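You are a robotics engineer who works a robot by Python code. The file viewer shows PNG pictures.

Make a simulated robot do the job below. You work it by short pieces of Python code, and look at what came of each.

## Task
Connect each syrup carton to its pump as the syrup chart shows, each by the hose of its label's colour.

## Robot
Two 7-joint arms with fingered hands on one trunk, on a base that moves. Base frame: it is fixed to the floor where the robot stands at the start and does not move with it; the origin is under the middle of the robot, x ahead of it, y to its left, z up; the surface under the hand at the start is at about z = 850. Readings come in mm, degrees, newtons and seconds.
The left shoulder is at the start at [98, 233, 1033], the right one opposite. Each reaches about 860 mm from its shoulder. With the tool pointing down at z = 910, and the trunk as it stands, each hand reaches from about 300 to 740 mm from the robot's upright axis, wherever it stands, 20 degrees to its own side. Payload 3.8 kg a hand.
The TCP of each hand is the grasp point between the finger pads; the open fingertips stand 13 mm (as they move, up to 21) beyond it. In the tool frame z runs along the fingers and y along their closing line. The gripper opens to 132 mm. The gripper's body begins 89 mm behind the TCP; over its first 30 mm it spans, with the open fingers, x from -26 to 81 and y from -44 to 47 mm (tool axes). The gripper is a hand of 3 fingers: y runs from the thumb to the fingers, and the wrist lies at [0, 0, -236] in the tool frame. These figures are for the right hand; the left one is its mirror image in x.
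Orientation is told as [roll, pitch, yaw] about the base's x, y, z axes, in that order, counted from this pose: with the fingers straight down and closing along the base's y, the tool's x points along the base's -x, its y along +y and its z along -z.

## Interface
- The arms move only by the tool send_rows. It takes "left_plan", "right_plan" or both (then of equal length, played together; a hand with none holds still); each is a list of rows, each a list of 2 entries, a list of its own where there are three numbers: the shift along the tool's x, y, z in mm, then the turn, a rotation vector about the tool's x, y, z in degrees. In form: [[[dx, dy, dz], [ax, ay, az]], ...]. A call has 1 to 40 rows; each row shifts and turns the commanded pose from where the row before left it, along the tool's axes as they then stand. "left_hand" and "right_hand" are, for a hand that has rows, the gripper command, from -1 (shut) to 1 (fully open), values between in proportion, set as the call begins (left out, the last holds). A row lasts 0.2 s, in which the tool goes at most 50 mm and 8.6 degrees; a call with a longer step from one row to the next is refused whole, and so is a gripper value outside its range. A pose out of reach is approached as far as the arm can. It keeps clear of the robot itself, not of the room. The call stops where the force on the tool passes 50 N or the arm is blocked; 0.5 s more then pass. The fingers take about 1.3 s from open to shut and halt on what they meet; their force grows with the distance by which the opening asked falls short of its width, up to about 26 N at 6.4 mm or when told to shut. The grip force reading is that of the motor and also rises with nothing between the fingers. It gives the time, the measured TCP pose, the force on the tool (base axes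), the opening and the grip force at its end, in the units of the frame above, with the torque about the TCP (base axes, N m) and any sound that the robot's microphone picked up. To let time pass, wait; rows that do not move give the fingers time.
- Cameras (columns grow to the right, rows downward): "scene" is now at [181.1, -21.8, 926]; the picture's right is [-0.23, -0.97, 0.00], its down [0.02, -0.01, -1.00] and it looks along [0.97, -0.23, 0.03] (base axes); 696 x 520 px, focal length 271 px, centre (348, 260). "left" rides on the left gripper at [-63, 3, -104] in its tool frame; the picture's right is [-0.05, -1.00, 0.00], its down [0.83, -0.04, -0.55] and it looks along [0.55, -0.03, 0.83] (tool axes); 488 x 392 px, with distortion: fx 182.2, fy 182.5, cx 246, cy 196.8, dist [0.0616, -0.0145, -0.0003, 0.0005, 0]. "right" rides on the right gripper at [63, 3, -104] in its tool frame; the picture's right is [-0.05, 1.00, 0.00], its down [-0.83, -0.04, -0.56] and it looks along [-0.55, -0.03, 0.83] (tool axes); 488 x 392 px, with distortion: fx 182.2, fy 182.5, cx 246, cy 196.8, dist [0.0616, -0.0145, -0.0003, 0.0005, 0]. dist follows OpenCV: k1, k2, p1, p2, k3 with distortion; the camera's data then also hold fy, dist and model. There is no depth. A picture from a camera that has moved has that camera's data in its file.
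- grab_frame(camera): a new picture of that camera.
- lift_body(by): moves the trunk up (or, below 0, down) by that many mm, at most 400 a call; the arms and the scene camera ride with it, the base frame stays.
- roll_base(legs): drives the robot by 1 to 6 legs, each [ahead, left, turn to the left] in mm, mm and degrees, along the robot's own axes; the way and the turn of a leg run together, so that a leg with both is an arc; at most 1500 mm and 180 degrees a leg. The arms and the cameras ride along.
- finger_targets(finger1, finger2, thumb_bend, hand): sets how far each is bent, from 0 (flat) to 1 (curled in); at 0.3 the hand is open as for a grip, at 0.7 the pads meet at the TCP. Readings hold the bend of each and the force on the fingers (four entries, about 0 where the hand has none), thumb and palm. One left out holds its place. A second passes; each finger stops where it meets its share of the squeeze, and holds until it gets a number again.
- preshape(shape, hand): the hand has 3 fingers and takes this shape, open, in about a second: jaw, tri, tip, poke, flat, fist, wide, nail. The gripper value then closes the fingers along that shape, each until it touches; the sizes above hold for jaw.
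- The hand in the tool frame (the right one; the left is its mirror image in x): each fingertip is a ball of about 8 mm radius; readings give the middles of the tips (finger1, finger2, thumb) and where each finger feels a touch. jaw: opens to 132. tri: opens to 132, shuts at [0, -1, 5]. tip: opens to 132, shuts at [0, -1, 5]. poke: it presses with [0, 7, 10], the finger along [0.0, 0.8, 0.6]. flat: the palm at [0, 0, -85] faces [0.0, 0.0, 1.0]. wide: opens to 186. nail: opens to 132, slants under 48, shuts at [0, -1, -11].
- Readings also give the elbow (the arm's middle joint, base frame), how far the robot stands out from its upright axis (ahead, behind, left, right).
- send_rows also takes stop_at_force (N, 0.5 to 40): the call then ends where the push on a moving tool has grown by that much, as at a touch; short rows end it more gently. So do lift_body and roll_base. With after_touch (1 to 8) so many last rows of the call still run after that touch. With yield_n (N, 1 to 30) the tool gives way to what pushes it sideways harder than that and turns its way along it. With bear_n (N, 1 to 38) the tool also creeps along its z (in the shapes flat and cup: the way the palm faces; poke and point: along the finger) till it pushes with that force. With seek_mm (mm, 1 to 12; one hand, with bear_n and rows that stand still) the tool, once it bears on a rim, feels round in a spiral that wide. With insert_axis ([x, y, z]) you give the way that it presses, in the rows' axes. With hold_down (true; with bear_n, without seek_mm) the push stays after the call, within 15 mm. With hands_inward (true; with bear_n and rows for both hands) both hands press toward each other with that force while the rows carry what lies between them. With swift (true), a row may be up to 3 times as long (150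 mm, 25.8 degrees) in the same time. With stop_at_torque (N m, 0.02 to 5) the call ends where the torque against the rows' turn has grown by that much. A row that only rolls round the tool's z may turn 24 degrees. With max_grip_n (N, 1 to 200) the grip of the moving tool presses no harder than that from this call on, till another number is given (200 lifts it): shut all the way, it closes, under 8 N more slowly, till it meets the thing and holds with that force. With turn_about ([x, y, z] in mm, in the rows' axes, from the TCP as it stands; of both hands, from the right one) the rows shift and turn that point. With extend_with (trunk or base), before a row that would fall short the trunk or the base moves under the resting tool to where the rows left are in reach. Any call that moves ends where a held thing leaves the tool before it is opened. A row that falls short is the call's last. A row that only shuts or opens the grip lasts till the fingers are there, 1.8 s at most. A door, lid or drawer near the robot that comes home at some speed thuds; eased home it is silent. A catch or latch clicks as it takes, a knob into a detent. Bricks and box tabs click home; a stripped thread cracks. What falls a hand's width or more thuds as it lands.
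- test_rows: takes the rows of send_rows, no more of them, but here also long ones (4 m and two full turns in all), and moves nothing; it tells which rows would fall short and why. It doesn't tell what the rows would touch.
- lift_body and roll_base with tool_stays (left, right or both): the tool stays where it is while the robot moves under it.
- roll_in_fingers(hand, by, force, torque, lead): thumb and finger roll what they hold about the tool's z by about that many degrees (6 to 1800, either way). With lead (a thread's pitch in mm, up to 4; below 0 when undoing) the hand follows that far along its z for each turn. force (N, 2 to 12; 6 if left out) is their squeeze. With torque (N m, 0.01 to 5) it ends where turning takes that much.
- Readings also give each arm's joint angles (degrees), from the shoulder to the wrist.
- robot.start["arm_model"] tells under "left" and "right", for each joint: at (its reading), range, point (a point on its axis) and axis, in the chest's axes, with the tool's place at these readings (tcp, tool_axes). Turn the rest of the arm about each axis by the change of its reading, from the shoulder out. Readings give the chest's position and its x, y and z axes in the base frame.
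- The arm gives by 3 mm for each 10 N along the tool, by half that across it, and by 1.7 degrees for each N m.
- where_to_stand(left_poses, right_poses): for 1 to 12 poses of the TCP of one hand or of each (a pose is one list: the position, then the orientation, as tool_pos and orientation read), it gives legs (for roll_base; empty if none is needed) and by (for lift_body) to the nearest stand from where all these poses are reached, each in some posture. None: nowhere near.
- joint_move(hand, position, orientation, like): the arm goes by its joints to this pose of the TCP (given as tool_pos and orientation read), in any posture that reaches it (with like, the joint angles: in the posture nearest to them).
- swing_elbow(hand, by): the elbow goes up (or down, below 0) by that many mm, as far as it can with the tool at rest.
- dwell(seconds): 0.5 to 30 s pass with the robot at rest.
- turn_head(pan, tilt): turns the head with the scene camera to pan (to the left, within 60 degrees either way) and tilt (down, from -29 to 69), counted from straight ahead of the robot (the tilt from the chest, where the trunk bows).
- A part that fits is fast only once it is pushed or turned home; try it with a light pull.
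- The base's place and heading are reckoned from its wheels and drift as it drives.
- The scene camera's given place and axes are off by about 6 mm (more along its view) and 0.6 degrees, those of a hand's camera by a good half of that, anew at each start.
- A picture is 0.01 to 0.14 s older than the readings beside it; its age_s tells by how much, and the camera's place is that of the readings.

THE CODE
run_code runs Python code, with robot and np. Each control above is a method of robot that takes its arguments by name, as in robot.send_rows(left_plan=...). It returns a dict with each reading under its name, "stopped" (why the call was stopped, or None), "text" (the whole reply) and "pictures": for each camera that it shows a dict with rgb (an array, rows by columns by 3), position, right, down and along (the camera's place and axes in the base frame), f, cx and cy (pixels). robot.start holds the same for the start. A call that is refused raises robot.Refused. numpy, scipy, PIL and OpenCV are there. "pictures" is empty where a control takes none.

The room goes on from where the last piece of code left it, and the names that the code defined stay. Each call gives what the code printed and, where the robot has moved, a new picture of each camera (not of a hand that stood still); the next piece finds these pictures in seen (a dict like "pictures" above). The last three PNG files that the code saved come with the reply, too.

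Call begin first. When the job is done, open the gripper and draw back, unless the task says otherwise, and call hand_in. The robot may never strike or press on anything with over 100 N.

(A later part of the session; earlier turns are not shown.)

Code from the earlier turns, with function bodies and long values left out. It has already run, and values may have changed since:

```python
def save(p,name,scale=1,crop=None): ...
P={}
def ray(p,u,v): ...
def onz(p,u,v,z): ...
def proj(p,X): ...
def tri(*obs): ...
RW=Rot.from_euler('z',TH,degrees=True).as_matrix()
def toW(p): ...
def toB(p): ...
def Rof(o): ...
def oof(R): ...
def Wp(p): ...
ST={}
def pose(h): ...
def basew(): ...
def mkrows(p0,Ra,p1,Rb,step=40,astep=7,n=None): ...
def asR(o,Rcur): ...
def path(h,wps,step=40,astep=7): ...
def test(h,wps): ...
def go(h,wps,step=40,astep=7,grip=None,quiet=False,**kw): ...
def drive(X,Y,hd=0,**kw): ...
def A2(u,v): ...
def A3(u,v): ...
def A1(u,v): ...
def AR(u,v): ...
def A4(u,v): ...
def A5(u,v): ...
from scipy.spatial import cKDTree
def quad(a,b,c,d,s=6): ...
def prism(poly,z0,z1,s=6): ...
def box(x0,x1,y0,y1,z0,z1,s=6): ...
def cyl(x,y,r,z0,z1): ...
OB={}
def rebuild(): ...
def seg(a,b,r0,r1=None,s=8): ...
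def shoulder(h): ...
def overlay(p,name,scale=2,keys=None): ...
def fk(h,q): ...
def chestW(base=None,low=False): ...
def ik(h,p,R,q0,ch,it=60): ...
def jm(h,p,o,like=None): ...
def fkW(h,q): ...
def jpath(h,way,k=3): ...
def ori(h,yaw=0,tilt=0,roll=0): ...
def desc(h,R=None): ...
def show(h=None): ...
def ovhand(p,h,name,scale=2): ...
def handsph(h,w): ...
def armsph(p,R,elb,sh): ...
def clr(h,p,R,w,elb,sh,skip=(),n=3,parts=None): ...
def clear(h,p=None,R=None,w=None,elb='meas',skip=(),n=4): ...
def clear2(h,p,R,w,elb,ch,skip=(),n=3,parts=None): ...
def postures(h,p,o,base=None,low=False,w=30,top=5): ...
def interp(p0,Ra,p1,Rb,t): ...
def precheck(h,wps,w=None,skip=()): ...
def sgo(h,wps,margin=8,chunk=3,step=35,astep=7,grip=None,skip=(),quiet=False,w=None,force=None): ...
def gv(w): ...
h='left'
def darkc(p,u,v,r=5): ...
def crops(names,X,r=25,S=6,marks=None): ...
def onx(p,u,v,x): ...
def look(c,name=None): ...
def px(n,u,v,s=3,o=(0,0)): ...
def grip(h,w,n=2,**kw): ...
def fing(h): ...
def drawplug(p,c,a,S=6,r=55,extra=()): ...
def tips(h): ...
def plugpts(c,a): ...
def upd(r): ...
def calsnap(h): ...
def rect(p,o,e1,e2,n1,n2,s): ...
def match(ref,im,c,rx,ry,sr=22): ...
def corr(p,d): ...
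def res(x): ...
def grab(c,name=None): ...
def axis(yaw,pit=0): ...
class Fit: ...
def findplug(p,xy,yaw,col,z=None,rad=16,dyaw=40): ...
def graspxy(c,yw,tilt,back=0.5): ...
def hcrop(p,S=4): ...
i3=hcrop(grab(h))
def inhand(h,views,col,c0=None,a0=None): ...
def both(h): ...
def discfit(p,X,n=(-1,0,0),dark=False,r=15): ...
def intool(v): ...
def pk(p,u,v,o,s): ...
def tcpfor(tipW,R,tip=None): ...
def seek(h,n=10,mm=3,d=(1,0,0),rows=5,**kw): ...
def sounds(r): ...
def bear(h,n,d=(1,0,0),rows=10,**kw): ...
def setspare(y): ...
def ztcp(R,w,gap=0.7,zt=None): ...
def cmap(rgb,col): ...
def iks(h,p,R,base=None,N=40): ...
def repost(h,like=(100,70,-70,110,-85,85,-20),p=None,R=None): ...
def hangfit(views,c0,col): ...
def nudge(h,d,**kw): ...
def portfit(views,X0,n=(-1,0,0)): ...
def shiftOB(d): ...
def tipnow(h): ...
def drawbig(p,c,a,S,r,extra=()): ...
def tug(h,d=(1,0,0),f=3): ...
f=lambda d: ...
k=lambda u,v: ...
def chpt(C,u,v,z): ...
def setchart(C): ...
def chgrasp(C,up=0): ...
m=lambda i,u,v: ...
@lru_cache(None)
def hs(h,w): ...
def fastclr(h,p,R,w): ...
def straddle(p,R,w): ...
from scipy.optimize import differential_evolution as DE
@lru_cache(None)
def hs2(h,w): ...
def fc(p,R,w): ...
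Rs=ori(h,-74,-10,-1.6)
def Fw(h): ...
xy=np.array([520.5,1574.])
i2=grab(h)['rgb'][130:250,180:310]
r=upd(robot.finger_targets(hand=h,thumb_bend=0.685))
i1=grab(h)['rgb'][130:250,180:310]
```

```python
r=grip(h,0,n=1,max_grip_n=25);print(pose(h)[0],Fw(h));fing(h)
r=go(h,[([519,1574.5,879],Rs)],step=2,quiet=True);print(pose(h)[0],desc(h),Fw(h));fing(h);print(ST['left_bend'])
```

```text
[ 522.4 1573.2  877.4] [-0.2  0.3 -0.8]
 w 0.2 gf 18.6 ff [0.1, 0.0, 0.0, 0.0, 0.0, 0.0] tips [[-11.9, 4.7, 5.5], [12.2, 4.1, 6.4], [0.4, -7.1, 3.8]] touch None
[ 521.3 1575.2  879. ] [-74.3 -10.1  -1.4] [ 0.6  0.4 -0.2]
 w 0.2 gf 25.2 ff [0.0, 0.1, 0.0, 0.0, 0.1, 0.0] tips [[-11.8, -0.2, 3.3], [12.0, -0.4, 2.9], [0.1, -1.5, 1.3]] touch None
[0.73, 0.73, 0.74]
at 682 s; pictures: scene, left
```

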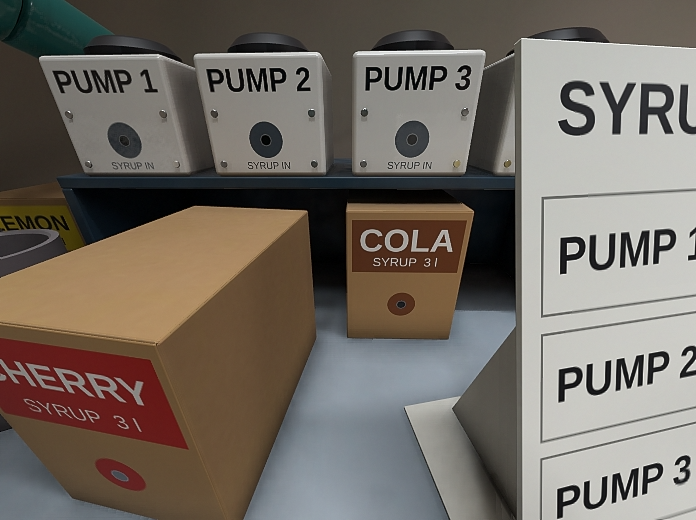

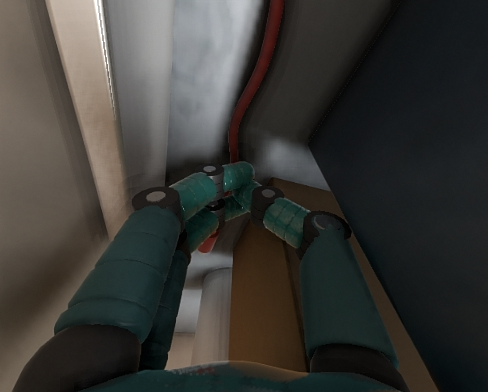

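```python
r=upd(robot.finger_targets(hand=h,finger1=0.69,finger2=0.645,thumb_bend=0.69));print(pose(h)[0],Fw(h));fing(h)
nudge(h,[-1.5,-0.5,0])
p0=pose(h)[0]
r=go(h,[([p0[0],p0[1],864],Rs)],step=1.5,stop_at_force=3,quiet=True);print(pose(h)[0],Fw(h),r['stopped']);fing(h);print(tips(h))
i1=grab(h)['rgb'][130:250,180:310]
save(np.clip(i1*1.6,0,255).astype(np.uint8),'a.png',4)
```

```text
[ 521.4 1575.4  879.1] [-0.5  0.8  0.3]
 w 7.5 gf 0.1 ff [0.0, 0.0, 0.0, 0.1, 0.1, 0.0] tips [[-12.7, 9.2, 4.9], [12.3, 16.0, 5.0], [0.2, -9.9, 4.4]] touch None
[ 519.5 1574.3  871.7] [0.6 0.6 0.9] stopped in row 8 (left hand): the force on the tool changed by as much as was asked; the commanded pose now lies on the row's line, as far along as the tool got
 w 8.0 gf 0.2 ff [0.0, 0.0, 0.0, 0.1, 0.1, 0.4] tips [[-12.7, 9.2, 4.9], [11.4, 17.5, 4.9], [0.5, -10.5, 4.3]] touch None
[[ 531.4 1565.6  864.4]
 [ 533.  1590.7  868.5]
 [ 509.  1572.7  867.8]]
at 686 s; pictures: scene, left, a.png
```

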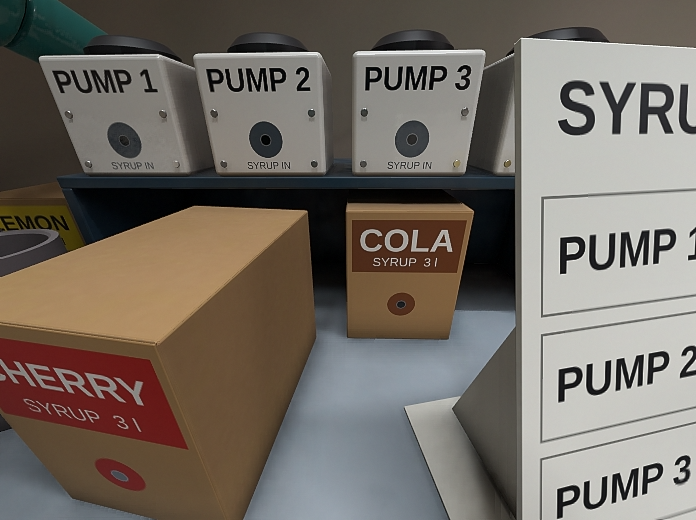

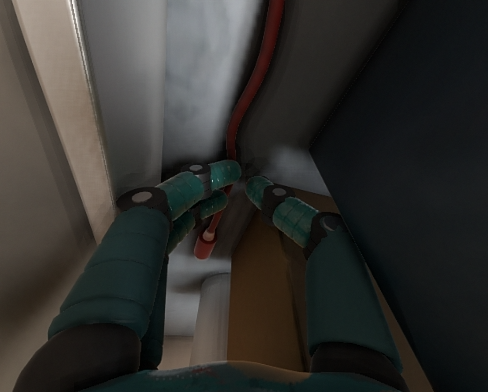

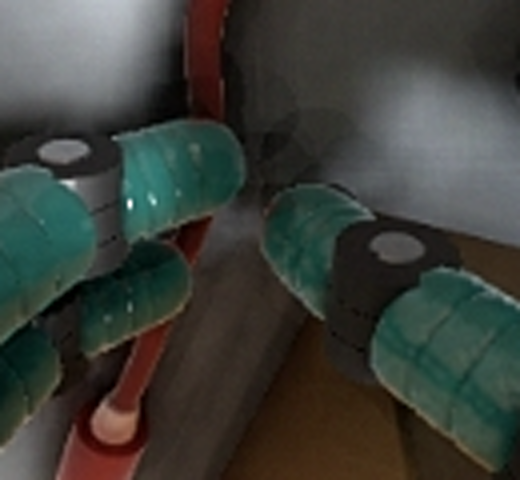

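```python
nudge(h,[0,0,-1.5]);print(pose(h)[0],Fw(h));fing(h)
r=upd(robot.finger_targets(hand=h,finger1=0.74,finger2=0.70));print(pose(h)[0],Fw(h));fing(h)
i1=grab(h)['rgb'][130:250,180:310]
nudge(h,[0.5,0,6])
r=upd(robot.finger_targets(hand=h,finger1=0.68,finger2=0.645));print(pose(h)[0],Fw(h));fing(h)
i2=grab(h)['rgb'][130:250,180:310]
save(np.clip(np.hstack([i1,i2])*1.6,0,255).astype(np.uint8),'a.png',4)
```

```text
[ 519.3 1574.3  871.6] [1.8 0.8 3.5]
 w 8.1 gf 0.6 ff [0.1, 0.0, 0.0, 0.1, 0.0, 1.1] tips [[-12.7, 9.2, 4.9], [11.4, 17.5, 4.9], [0.5, -10.5, 4.3]] touch None
[ 517.9 1574.2  868.7] [ 0.5 -0.1 -0.3]
 w 2.2 gf 0.0 ff [0.1, 0.0, 0.0, 0.0, 0.3, 0.5] tips [[-11.7, 1.5, 1.4], [12.3, 7.7, 5.1], [0.5, -10.5, 4.3]] touch None
[ 519.4 1572.9  875.8] [-0.9  1.   0. ]
 w 11.1 gf 1.3 ff [1.5, 0.0, 0.0, 0.0, 1.1, 0.1] tips [[-12.3, 11.9, 4.8], [12.0, 17.5, 5.1], [-0.1, -12.3, 5.0]] touch [[-15.4, 49.0, -39.3], None, [-8.7, -44.1, -57.4]]
at 689 s; pictures: scene, left, a.png
```

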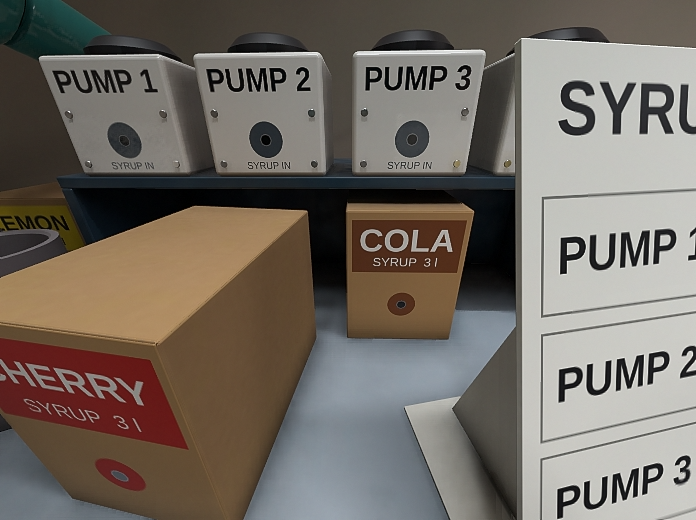

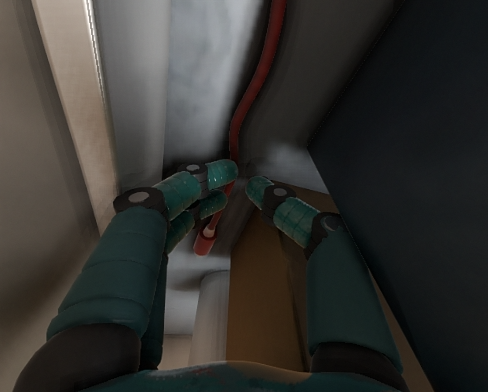

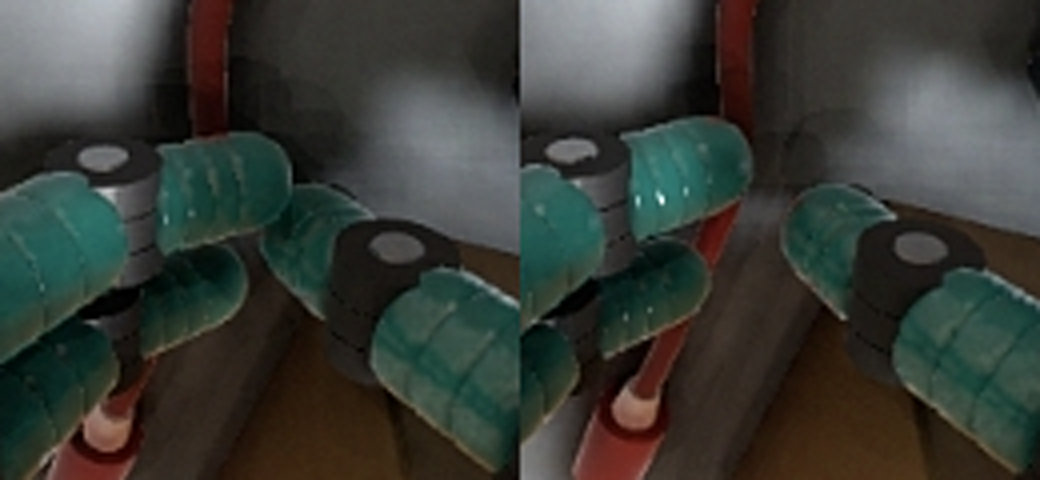

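```python
r=upd(robot.finger_targets(hand=h,finger2=0.63))
p0=pose(h)[0]
r=go(h,[([p0[0]+.5,p0[1]+.5,866],Rs)],step=1.5,stop_at_force=6,quiet=True);print(pose(h)[0],Fw(h),r['stopped']);fing(h);print(tips(h))
i1=grab(h)['rgb'][130:250,180:310]
save(np.clip(i1*1.6,0,255).astype(np.uint8),'a.png',4)
```

```text
[ 518.  1574.7  866.7] [-1.9 -0.6  3.2] None
 w 8.5 gf 1.1 ff [2.4, 0.0, 0.0, 0.0, 0.1, 0.6] tips [[-12.8, 10.4, 4.0], [11.3, 19.6, 4.8], [-0.2, -11.5, 3.7]] touch [[-13.9, 49.9, -40.8], None, None]
[[ 531.1 1566.   860.3]
 [ 533.6 1591.5  863.4]
 [ 506.8 1571.9  863.3]]
at 692 s; pictures: scene, left, a.png
```

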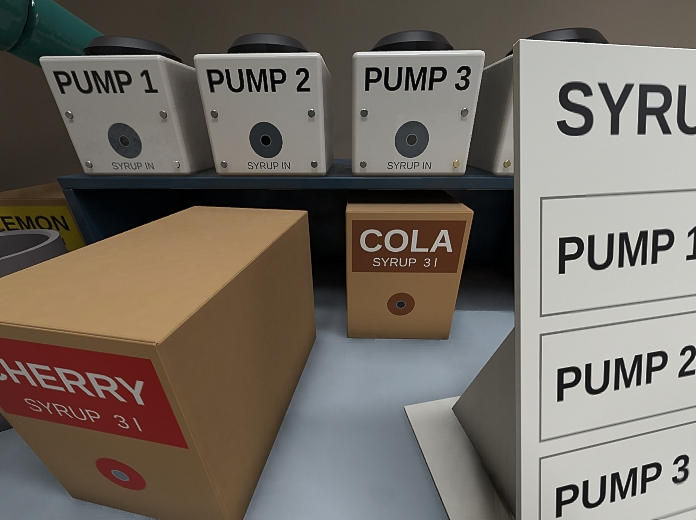

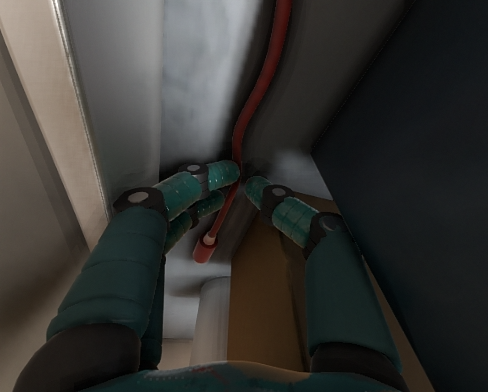

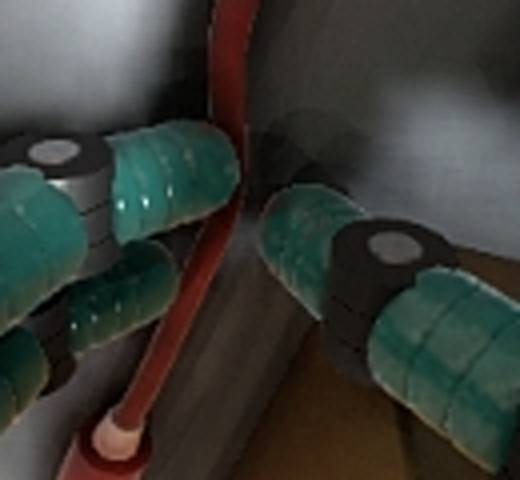

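```python
grip(h,0,n=6,max_grip_n=8);print(pose(h)[0],Fw(h));fing(h)
i1=grab(h)['rgb'][110:270,170:320]
r=go(h,[([520.5,1574.3,895],Rs)],step=3,stop_at_force=6,quiet=True);print(pose(h)[0],Fw(h),r['stopped']);fing(h)
i2=grab(h)['rgb'][110:270,170:320]
save(np.clip(np.hstack([i1,i2])*1.6,0,255).astype(np.uint8),'a.png',3)
```

```text
[ 521.5 1574.3  867.9] [1.9 0.9 3.4]
 w 0.2 gf 7.7 ff [0.1, 0.0, 0.0, 0.0, 0.1, 0.1] tips [[-11.7, 4.0, 5.8], [11.6, 5.6, 5.2], [-0.6, -0.6, 3.9]] touch None
[ 518.4 1574.8  894.4] [ 0.5  0.3 -0.5] None
 w 0.2 gf 8.4 ff [0.0, 0.0, 0.1, 0.0, 0.0, 0.1] tips [[-11.9, 0.8, 4.0], [12.4, 2.6, 4.7], [-0.9, -0.8, 1.9]] touch None
at 697 s; pictures: scene, left, a.png
```

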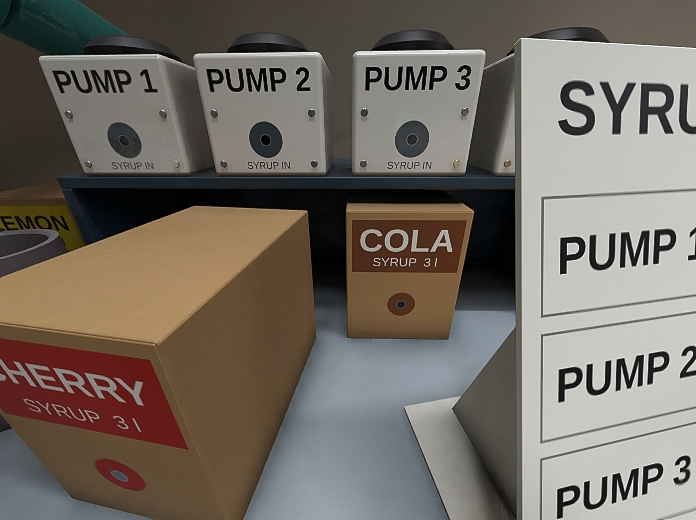

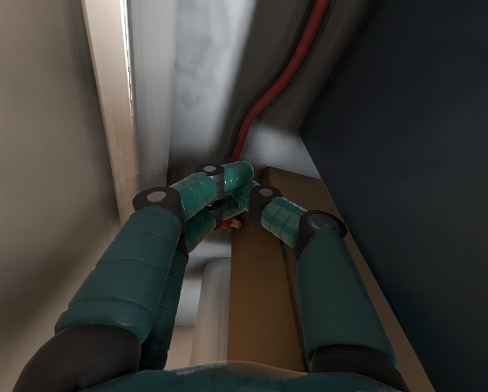

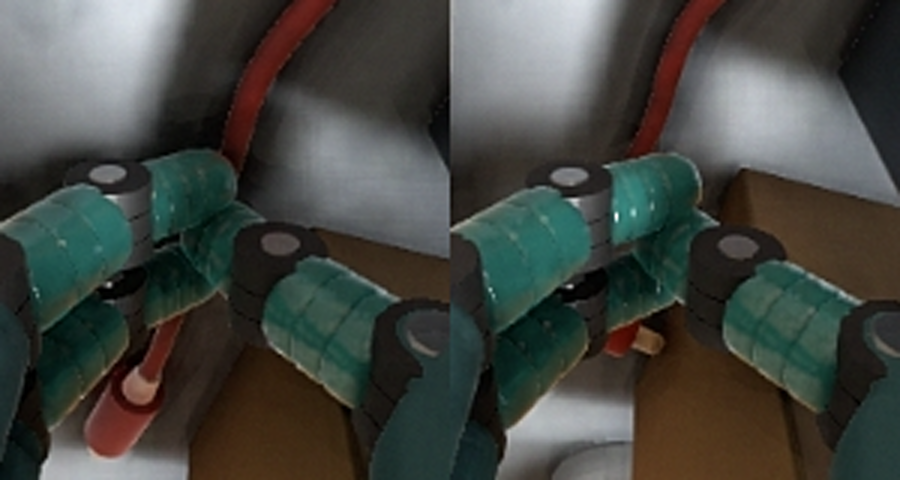

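```python
def slotmove(z0,z1,xy=(520,1574),R=None,f=5):
    R=Rs if R is None else R
    for z in np.linspace(z0,z1,int(abs(z1-z0)/30)+2)[1:]:
        r=go(h,[([*xy,z],R)],step=5,stop_at_force=f,quiet=True)
        if r['stopped']: print('stop at',pose(h)[0],Fw(h),ST['left_finger forces']);return False
    return True
assert slotmove(895,1050)
assert sgo(h,[([520,1600,1060],ori(h,-70,18))],margin=2,quiet=True,grip=gv(45),w=45)
p=look(h,'m1');im=crops(['m1'],[520,1590,870],75,5,[[x,y,854] for x in(500,520,540) for y in(1500,1550,1600,1650,1700)])
save(np.clip(im*1.5,0,255).astype(np.uint8),'a.png')
```

```text
at 713 s; pictures: scene, left, a.png
```

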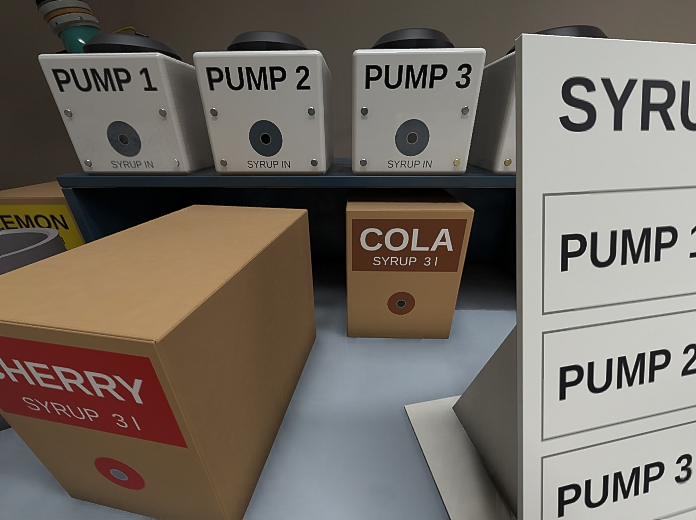

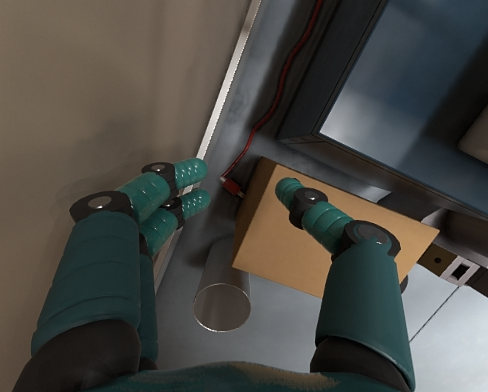

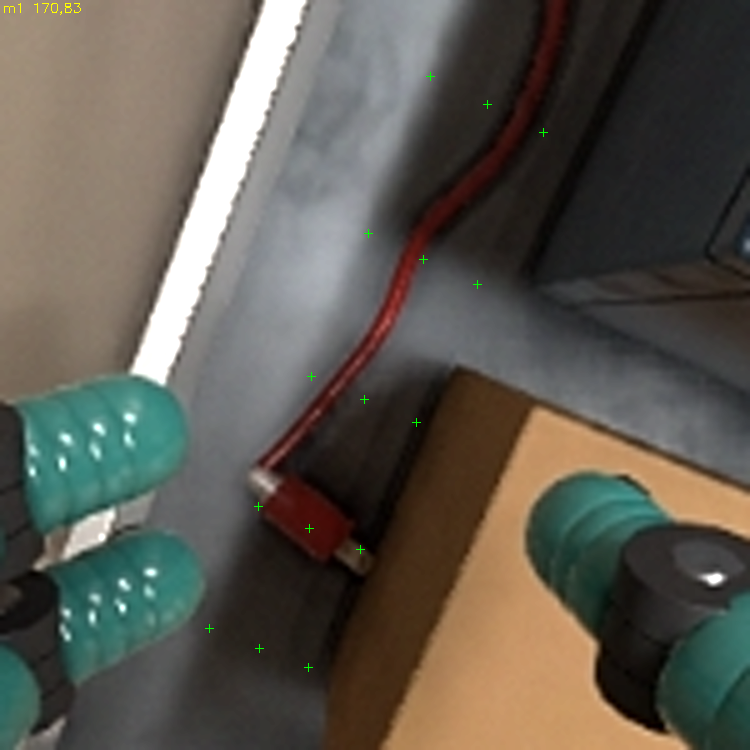

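```python
c,yw=findplug(P['m1'],(521,1646),175,'red')
OB['lip']=OB['lip']+[-3,0,0];rebuild()
KD=cKDTree(np.vstack([OB[k] for k in('wall','lip','lemon','shelf','glass','pipe1','pump1')]))
for ylo,yhi in[(-75,-30),(30,75)]:
    def cost(x):
        R=ori(h,x[1],x[2],x[3]);z=ztcp(R,-16,3.5)
        a,b=np.min([fc(np.array([x[0],y,z]),R,-16) for y in(1505,1525,1545)],0);return -min(a,b-3)+0.02*abs(x[2])+0.02*abs(x[3])
    r=DE(cost,[(515,545),(ylo,yhi),(-14,14),(-14,14)],maxiter=30,popsize=10,seed=2,polish=False)
    x=r.x;R=ori(h,*x[1:4]);z=ztcp(R,-16,3.5);print(x,z,[np.round(fc(np.array([x[0],y,z]),R,-16),1) for y in(1495,1505,1525,1545,1555,1565)]);print(np.array([[-12,0,3],[12,0,3],[0,-1,1.5]])@R.T+[x[0],0,z])
    print([np.round(fc(np.array([x[0],1545,z+dz]),R,-16),1) for dz in(30,60,100,130,160)])
```

```text
plug [ 520.3 1644.3  860. ] yaw 163.5 score 175
[523.1 -58.3  -1.1  -1.3] 869.6328827475072 [array([1.1, 0.9]), array([1.2, 4.1]), array([1.1, 4.1]), array([1.2, 4.1]), array([1.1, 4.2]), array([1.2, 0.1])]
[[529.3 -10.2 866.4]
 [516.7  10.2 866.9]
 [522.2  -0.5 868.2]]
[array([1.2, 4.1]), array([1.2, 4.3]), array([1.2, 4.3]), array([7.1, 4.3]), array([15.3,  4.3])]
[533.4  57.2   2.3  -0.1] 869.8805096094453 [array([ 1.3, -5.7]), array([1.3, 4.2]), array([1.3, 4.2]), array([1.3, 4.1]), array([ 0.5, -2.7]), array([-9. , -6.7])]
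[[540.   10.2 867.4]
 [527.  -10.  866.4]
 [534.3  -0.5 868.4]]
[array([1.3, 4.2]), array([1.3, 4.2]), array([5.5, 4.2]), array([9. , 4.2]), array([14.8,  4.2])]
at 713 s; pictures: none, as the robot has not moved
```

```python
Rd=ori(h,-58.3,-1,-1.3)
grip(h,0,n=7,max_grip_n=25)
assert sgo(h,[([523.5,1550,1062],Rd)],margin=2,quiet=True,step=15,astep=5,w=-16)
def descend(xy,z1,R,f=3,dz=25,tries=5):
    xy=np.array(xy,float);n=0
    while pose(h)[0][2]>z1+1.5:
        z=max(z1,pose(h)[0][2]-dz);r=go(h,[([*xy,z],R)],step=4,stop_at_force=f,quiet=True)
        if r['stopped']:
            F=np.mean([Fw(h)]+[np.array(upd(robot.dwell(seconds=.5))[h+'_wrist_force'])@RW],0);print('touch',pose(h)[0],F,ST['left_finger forces'],ST.get('left_touch'));n+=1
            if n>tries or np.linalg.norm(F[:2])<0.7: return None
            xy=pose(h)[0][:2]+1.8*F[:2]/np.linalg.norm(F[:2]);go(h,[([*xy,pose(h)[0][2]+1],R)],step=2,quiet=True)
    print('down',pose(h)[0],Fw(h));return xy
xy=descend([523.5,1550],876,Rd)
save(np.clip(grab(h)['rgb'][90:270,160:330]*1.6,0,255).astype(np.uint8),'a.png',3)
```

```text
touch [ 523.7 1551.3  989. ] [ 0.8 -0.8 -0.3] [0.1, 0.0, 0.0, 0.0, 0.8, 0.0] [None, None, [5.9, -46.4, -40.4]]
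down [ 525.  1549.9  876.6] [-0.9  0.2 -0.5]
at 735 s; pictures: scene, left, a.png
```

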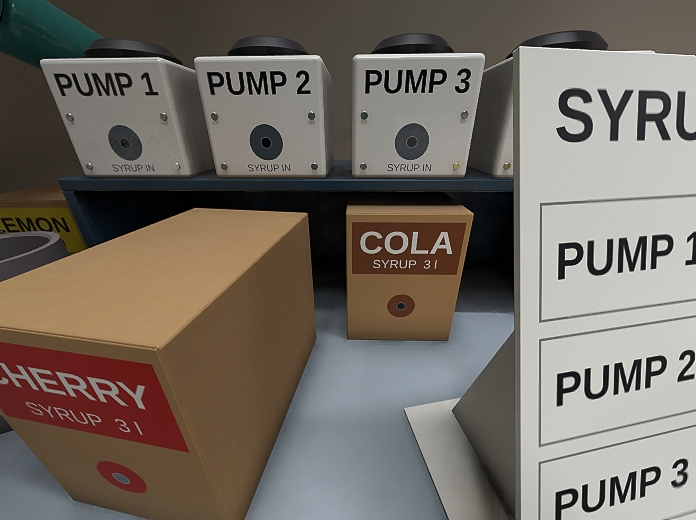

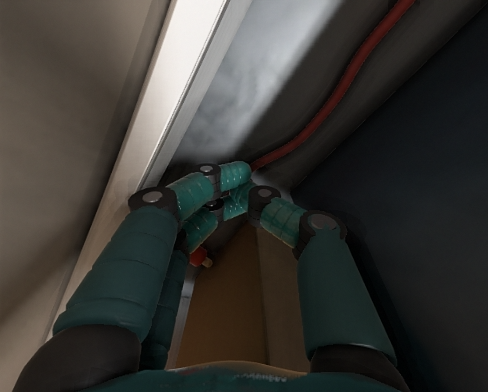

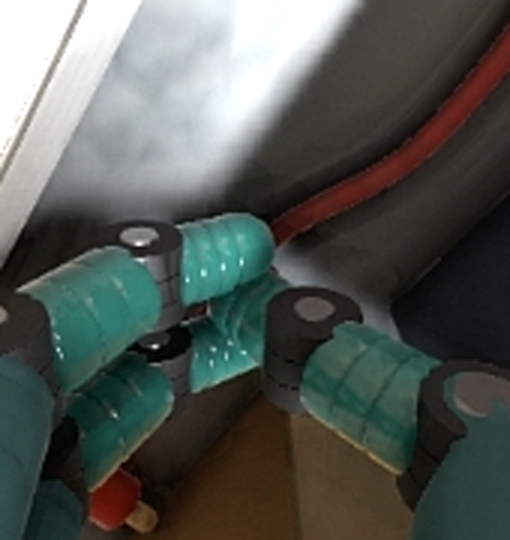

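```python
p0=pose(h)[0]
r=go(h,[([p0[0],p0[1],862],Rd)],step=1,stop_at_force=3,quiet=True);print(pose(h)[0],Fw(h),r['stopped']);fing(h)
def dragrows(h,d,n,bearn,step=3):
    p,R=pose(h);d=np.array(d,float);k=int(np.linalg.norm(d)/step)+1
    rows=[[[0,0,0],[0,0,0]]]*n+[[(R.T@d/k).tolist(),[0,0,0]]]*k
    r=upd(robot.send_rows(**{h+'_plan':rows},bear_n=bearn));print(pose(h)[0],Fw(h),r['stopped']);fing(h);return r
a=grab(h,'m1')
dragrows(h,[0,-25,0],4,4)
b=grab(h,'m2')
save(np.clip(np.hstack([a['rgb'][40:300,150:400],b['rgb'][40:300,150:400]])*1.6,0,255).astype(np.uint8),'a.png',2)
```

```text
[ 525.2 1551.1  867.7] [-0.3  0.  -0.4] stopped in row 12 (left hand): the force on the tool changed by as much as was asked; the commanded pose now lies on the row's line, as far along as the tool got
 w 0.2 gf 25.0 ff [0.0, 0.0, 0.1, 0.1, 0.0, 0.0] tips [[-12.1, 1.9, 2.5], [12.3, 0.6, 4.2], [-0.1, -1.2, 1.6]] touch None
[ 523.5 1526.8  865.5] [0.3 2.  2.6] None
 w 0.2 gf 24.9 ff [0.1, 0.1, 0.1, 0.0, 0.0, 0.0] tips [[-12.1, 1.9, 2.5], [12.3, 0.6, 4.2], [-0.1, -0.2, 1.1]] touch None
at 742 s; pictures: scene, left, a.png
```

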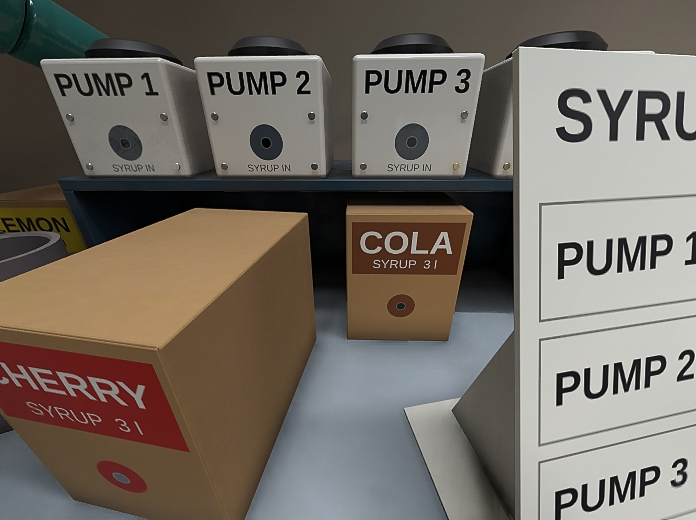

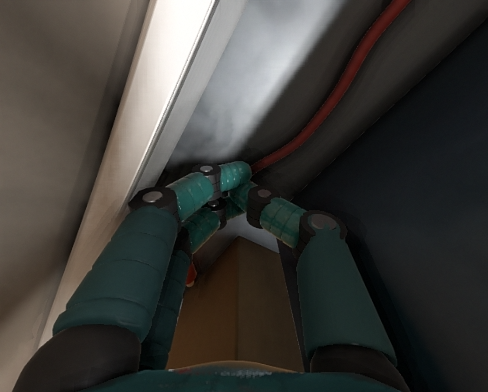

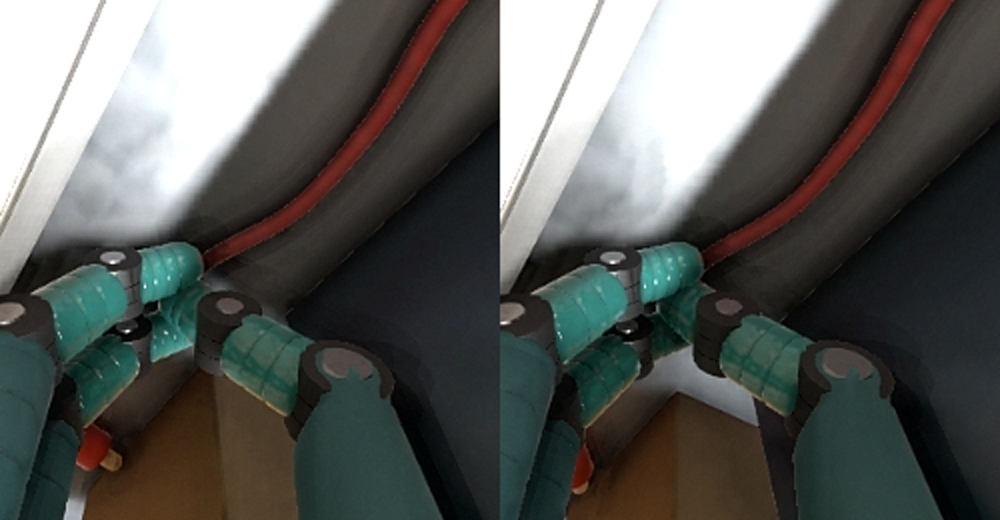

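```python
dragrows(h,[0.5,-24,0],2,4);print(clear(h,w=-16))
p0=pose(h)[0]
go(h,[([524.5,p0[1],882],Rd)],step=4,quiet=True)
r=go(h,[([524.5,1548,884],Rd)],step=5,stop_at_force=5,quiet=True);assert not r['stopped']
assert slotmove(884,1055,(524.7,1548),Rd)
assert sgo(h,[([520,1590,1060],ori(h,-70,18))],margin=2,quiet=True,grip=gv(45),w=45)
p=look(h,'m1');im=crops(['m1'],[520,1590,870],60,5,[[x,y,854] for x in(500,520,540) for y in(1500,1550,1600,1650)])
save(np.clip(im*1.5,0,255).astype(np.uint8),'a.png')
```

```text
[ 523.9 1502.   865.5] [0.1 1.5 5.6] None
 w 0.2 gf 25.0 ff [0.0, 0.0, 0.1, 0.0, 0.0, 0.1] tips [[-12.1, 1.9, 2.5], [12.3, 0.6, 4.2], [-0.1, -0.2, 1.1]] touch None
[(0, 'fing', 'lip'), (2, 'fing', 'shelf'), (4, 'cam', 'wall'), (5, 'body', 'shelf')]
at 761 s; pictures: scene, left, a.png
```

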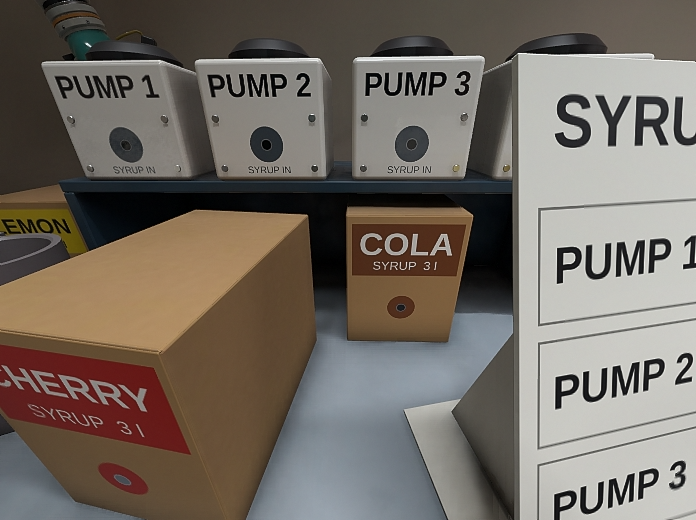

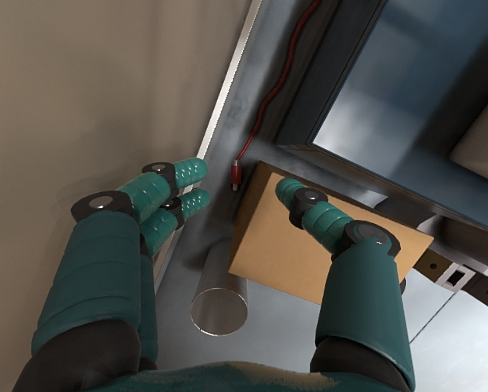

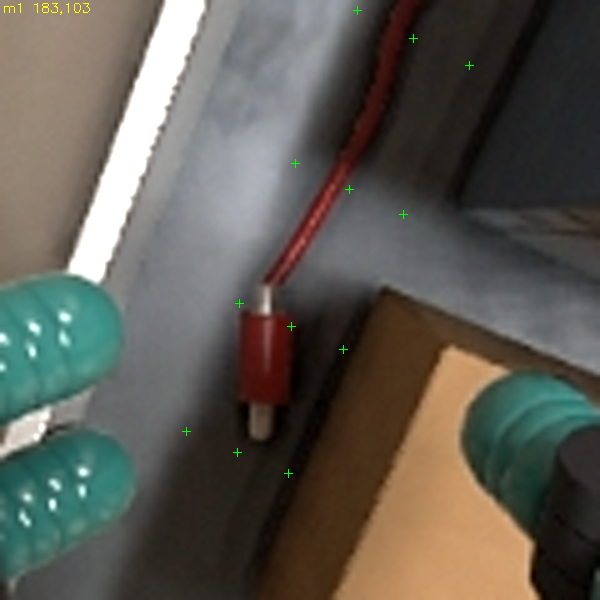

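```python
grip(h,0,n=7,max_grip_n=20)
assert sgo(h,[([520,1574,1060],Rs)],margin=2,quiet=True,step=15,astep=5,w=-10)
xy=descend([520.3,1574],882,Rs);assert xy is not None
r=upd(robot.finger_targets(hand=h,finger1=0.68,finger2=0.60,thumb_bend=0.69));print(pose(h)[0],Fw(h));fing(h);print(tips(h))
i1=grab(h)['rgb'][130:250,170:310]
save(np.clip(i1*1.6,0,255).astype(np.uint8),'a.png',4)
```

```text
down [ 520.3 1575.1  880.1] [-0.3 -0.1  0.2]
[ 520.2 1575.2  880.1] [-0.4  0.9 -0.1]
 w 9.7 gf 0.0 ff [0.0, 0.1, 0.0, 0.0, 0.1, 0.0] tips [[-11.5, 11.1, 5.5], [12.2, 23.3, 4.9], [0.0, -11.2, 4.0]] touch None
[[ 533.6 1568.2  872.4]
 [ 539.  1593.9  876.7]
 [ 509.2 1572.7  876.5]]
at 781 s; pictures: scene, left, a.png
```

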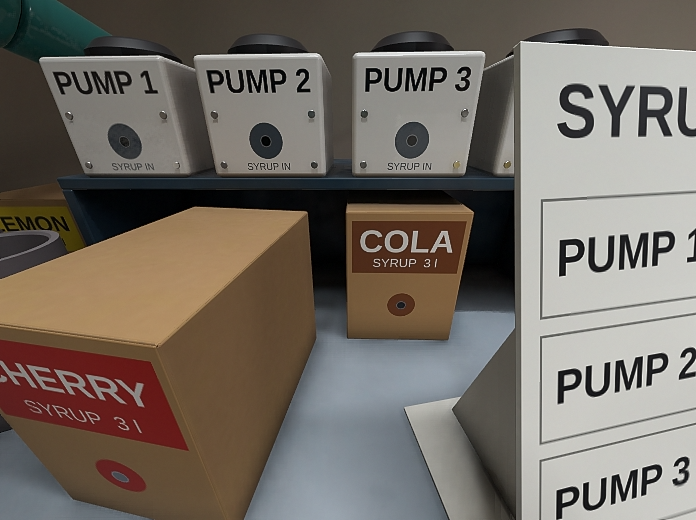

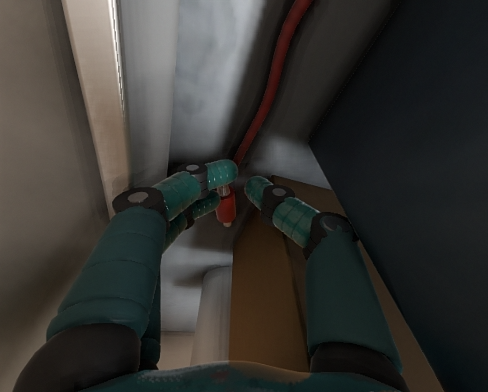

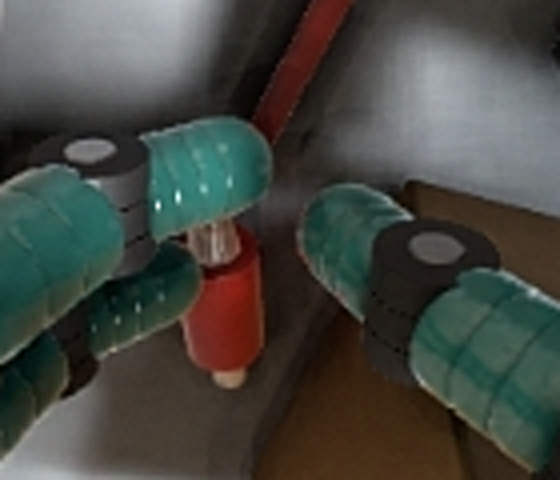

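```python
r=upd(robot.finger_targets(hand=h,finger1=0.675,finger2=0.58));print(Fw(h));fing(h)
r=go(h,[([520,1574.5,866],Rs)],step=1.5,stop_at_force=7,quiet=True);print(pose(h)[0],Fw(h),r['stopped']);fing(h);print(tips(h))
i1=grab(h)['rgb'][120:260,170:310]
assert pose(h)[0][2]<869
grip(h,0,n=8,max_grip_n=5);print(pose(h)[0],Fw(h));fing(h)
i2=grab(h)['rgb'][120:260,170:310]
r=go(h,[([520.5,1574.3,890],Rs)],step=3,stop_at_force=6,quiet=True);print(pose(h)[0],Fw(h),r['stopped']);fing(h)
i3=grab(h)['rgb'][120:260,170:310]
save(np.clip(np.hstack([i1,i2,i3])*1.6,0,255).astype(np.uint8),'a.png',3)
```

```text
[-2.7 -0.2  0.2]
 w 11.2 gf 0.6 ff [0.1, 2.6, 0.0, 0.0, 0.1, 0.0] tips [[-11.6, 13.0, 5.1], [11.7, 30.2, 6.2], [0.0, -11.2, 4.0]] touch [None, [8.5, 57.0, -29.1], None]
[ 521.  1574.   879.9] [-6.1 -0.6  1.3] stopped in row 5 (left hand): the force on the tool changed by as much as was asked; the commanded pose now lies on the row's line, as far along as the tool got
 w 12.1 gf 3.2 ff [0.5, 6.0, 0.0, 0.0, 0.1, 0.0] tips [[-12.1, 14.5, 6.7], [11.9, 28.5, 4.7], [0.0, -11.2, 4.0]] touch [[-15.3, 48.7, -35.4], [8.7, 56.8, -30.6], None]
[[ 537.8 1567.7  870.9]
 [ 544.8 1594.1  876.8]
 [ 510.  1571.5  876.2]]
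Traceback (most recent call last):
  File "code108", line 5, in <module>
    assert pose(h)[0][2]<869
           ^^^^^^^^^^^^^^^^^
AssertionError
at 783 s; pictures: scene
```

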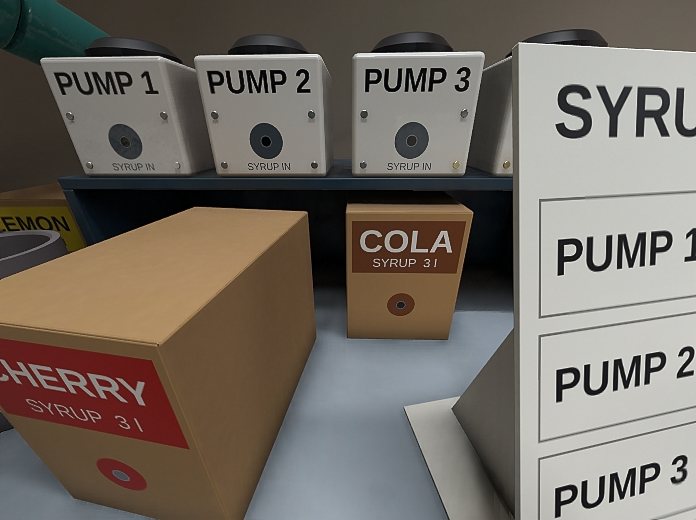

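```python
r=upd(robot.finger_targets(hand=h,finger1=0.682,finger2=0.615));print(pose(h)[0],Fw(h));fing(h)
for i in range(2):
    r=go(h,[([519,1574.5,866],Rs)],step=1.5,stop_at_force=7,quiet=True);print(pose(h)[0],Fw(h),bool(r['stopped']));fing(h)
    if pose(h)[0][2]<869: break
print(tips(h))
i1=grab(h)['rgb'][120:260,170:310]
save(np.clip(i1*1.6,0,255).astype(np.uint8),'a.png',4)
```

```text
[ 520.4 1574.   877.3] [-2.3  0.8  2.7]
 w 11.5 gf 1.1 ff [3.8, 0.0, 0.0, 0.1, 0.1, 0.1] tips [[-12.8, 12.8, 5.2], [12.1, 23.0, 5.1], [0.0, -11.2, 4.0]] touch [[-15.0, 48.9, -35.5], None, None]
[ 519.5 1575.3  875.2] [-4.5  0.4  2.4] True
 w 11.2 gf 2.9 ff [5.1, 0.1, 0.0, 0.0, 0.0, 0.2] tips [[-12.8, 12.8, 5.2], [12.1, 23.0, 5.1], [0.0, -11.2, 4.0]] touch [[-14.0, 50.5, -39.9], None, None]
[ 518.5 1574.7  867.1] [-3.7  0.7  5.2] False
 w 8.4 gf 2.9 ff [0.0, 5.8, 0.1, 0.0, 0.1, 0.5] tips [[-12.5, 9.5, 4.0], [12.3, 20.6, 4.9], [0.0, -11.2, 4.0]] touch [None, [9.4, 56.8, -44.2], None]
[[ 530.6 1566.1  860.7]
 [ 534.6 1592.8  863.9]
 [ 507.4 1572.3  863.5]]
at 789 s; pictures: scene, left, a.png
```

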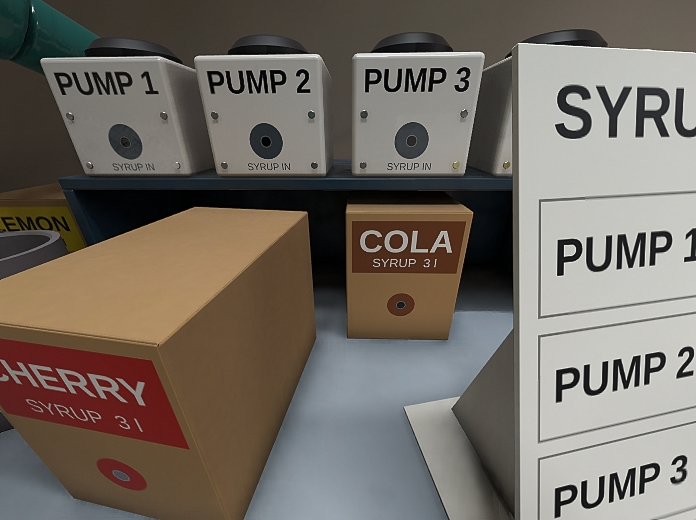

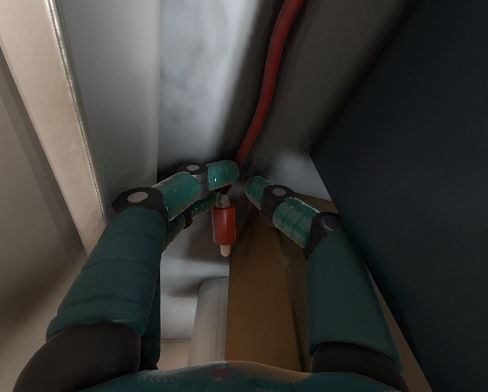

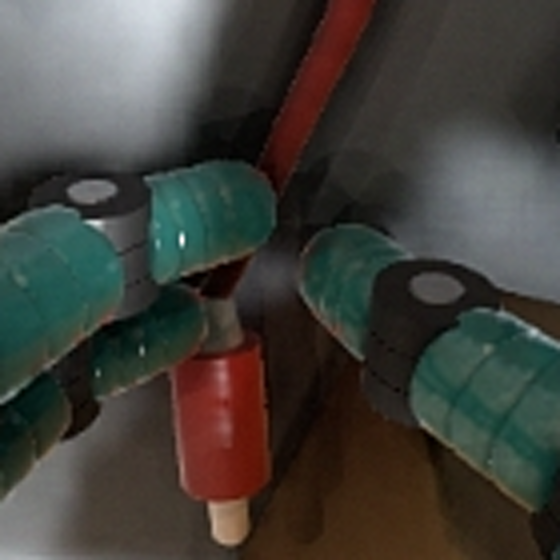

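```python
grip(h,0,n=8,max_grip_n=5);print(pose(h)[0],Fw(h));fing(h)
i2=grab(h)['rgb'][90:270,170:310]
r=go(h,[([520,1574.3,892],Rs)],step=3,stop_at_force=6,quiet=True);print(pose(h)[0],Fw(h),r['stopped']);fing(h)
i3=grab(h)['rgb'][90:270,170:310]
save(np.clip(np.hstack([i2,i3])*1.6,0,255).astype(np.uint8),'a.png',3)
```

```text
[ 520.6 1574.5  868.3] [2.9 1.3 6.9]
 w 0.0 gf 5.2 ff [0.0, 0.0, 0.0, 0.0, 0.0, 0.0] tips [[-11.7, 5.1, 4.5], [12.0, 10.1, 4.9], [-0.7, -0.1, 4.1]] touch None
[ 517.8 1574.4  888.7] [ 0.3  0.1 -0.1] None
 w 0.0 gf 5.1 ff [0.1, 0.0, 0.1, 0.1, 0.1, 0.1] tips [[-12.0, 2.8, 4.4], [11.7, 7.3, 3.7], [0.0, -2.5, 2.9]] touch None
at 792 s; pictures: scene, left, a.png
```

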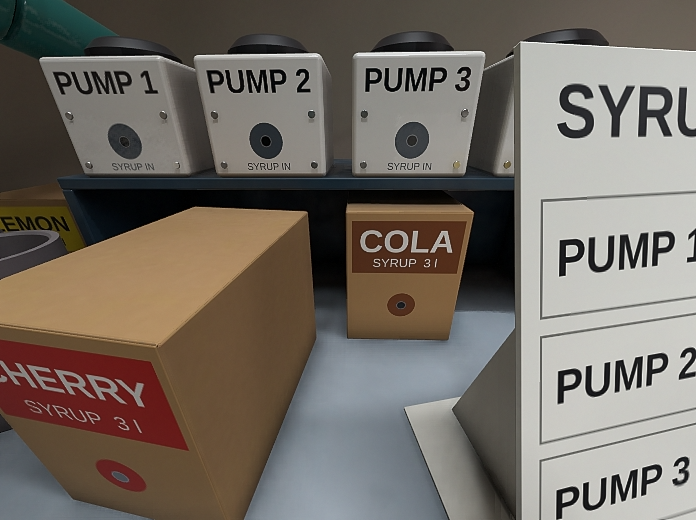

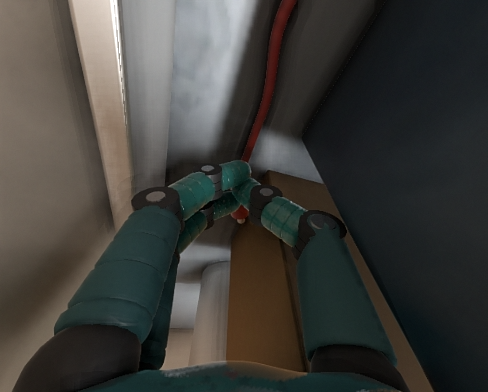

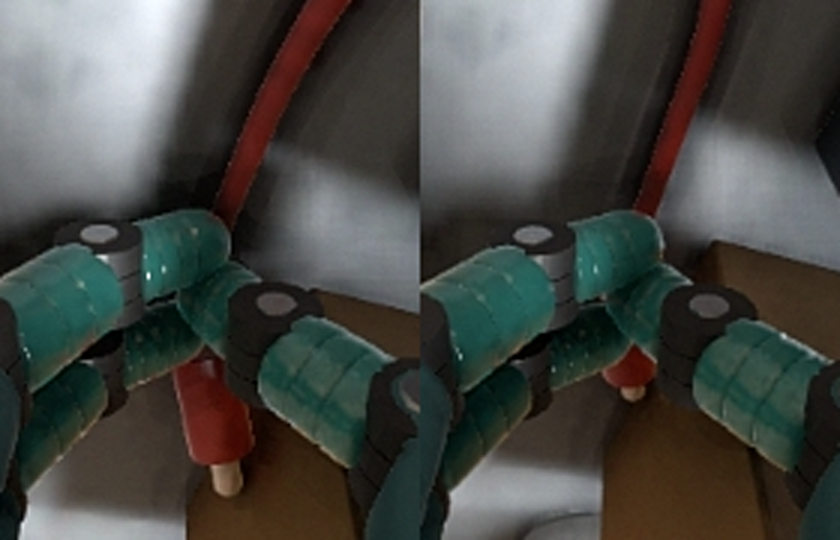

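```python
def peek(c0,yw0=90):
    assert sgo(h,[([520,1585,1060],ori(h,-70,18))],margin=2,quiet=True,grip=gv(45),w=45)
    p=look(h,'m1');c,yw=findplug(p,c0,yw0,'red')
    im=drawplug(p,c,axis(yw),5,55,[[x,y,854] for x in(500,520,540) for y in(1500,1550,1600)])
    save(np.clip(im*1.5,0,255).astype(np.uint8),'a.png');return c,yw
assert slotmove(889,1050)
c,yw=peek((515,1612),110)
```

```text
plug [ 506.9 1614.5  860. ] yaw 110.6 score 180
at 805 s; pictures: scene, left, a.png
```

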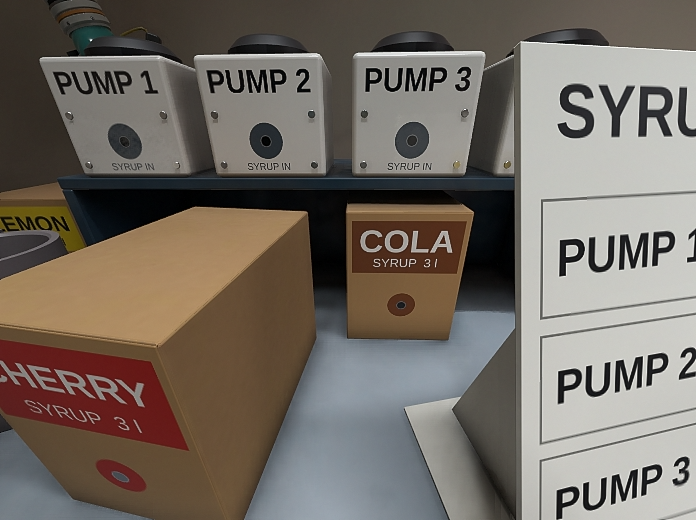

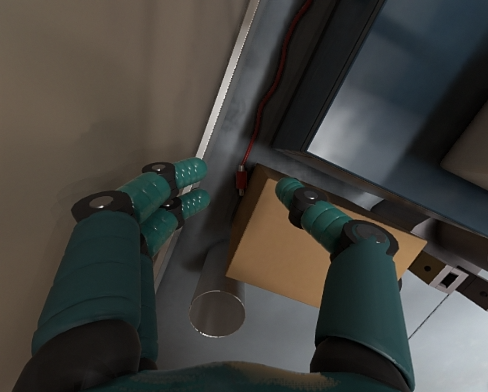

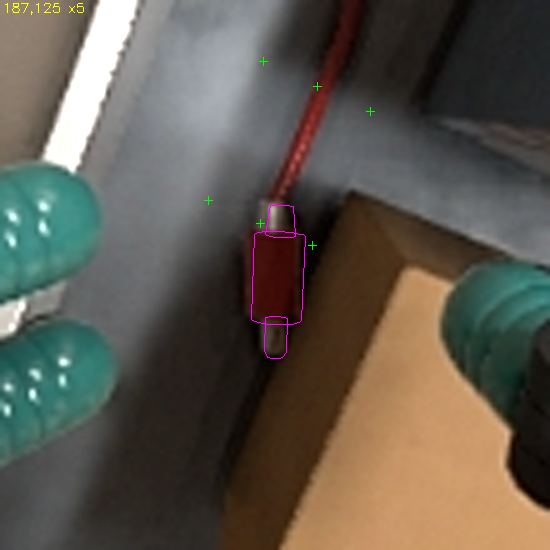

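```python
import inspect
print(pose('left'), pose('right'))
```

```text
(array([ 519.1, 1584.5, 1062. ]), array([[-0.3,  0.9,  0.1],
       [ 0.9,  0.3, -0.3],
       [-0.3,  0. , -1. ]])) (array([  44.2,  881.9, 1287.4]), array([[ 0.6, -0.5,  0.6],
       [-0.3, -0.9, -0.4],
       [ 0.7,  0. , -0.7]]))
at 805 s; pictures: none, as the robot has not moved
```

```python
c,yw=peek([508,1614],110)
p=look('scene','s1')
```

```text
plug [ 506.6 1613.5  860. ] yaw 111.0 score 184
at 806 s; pictures: scene, a.png
```

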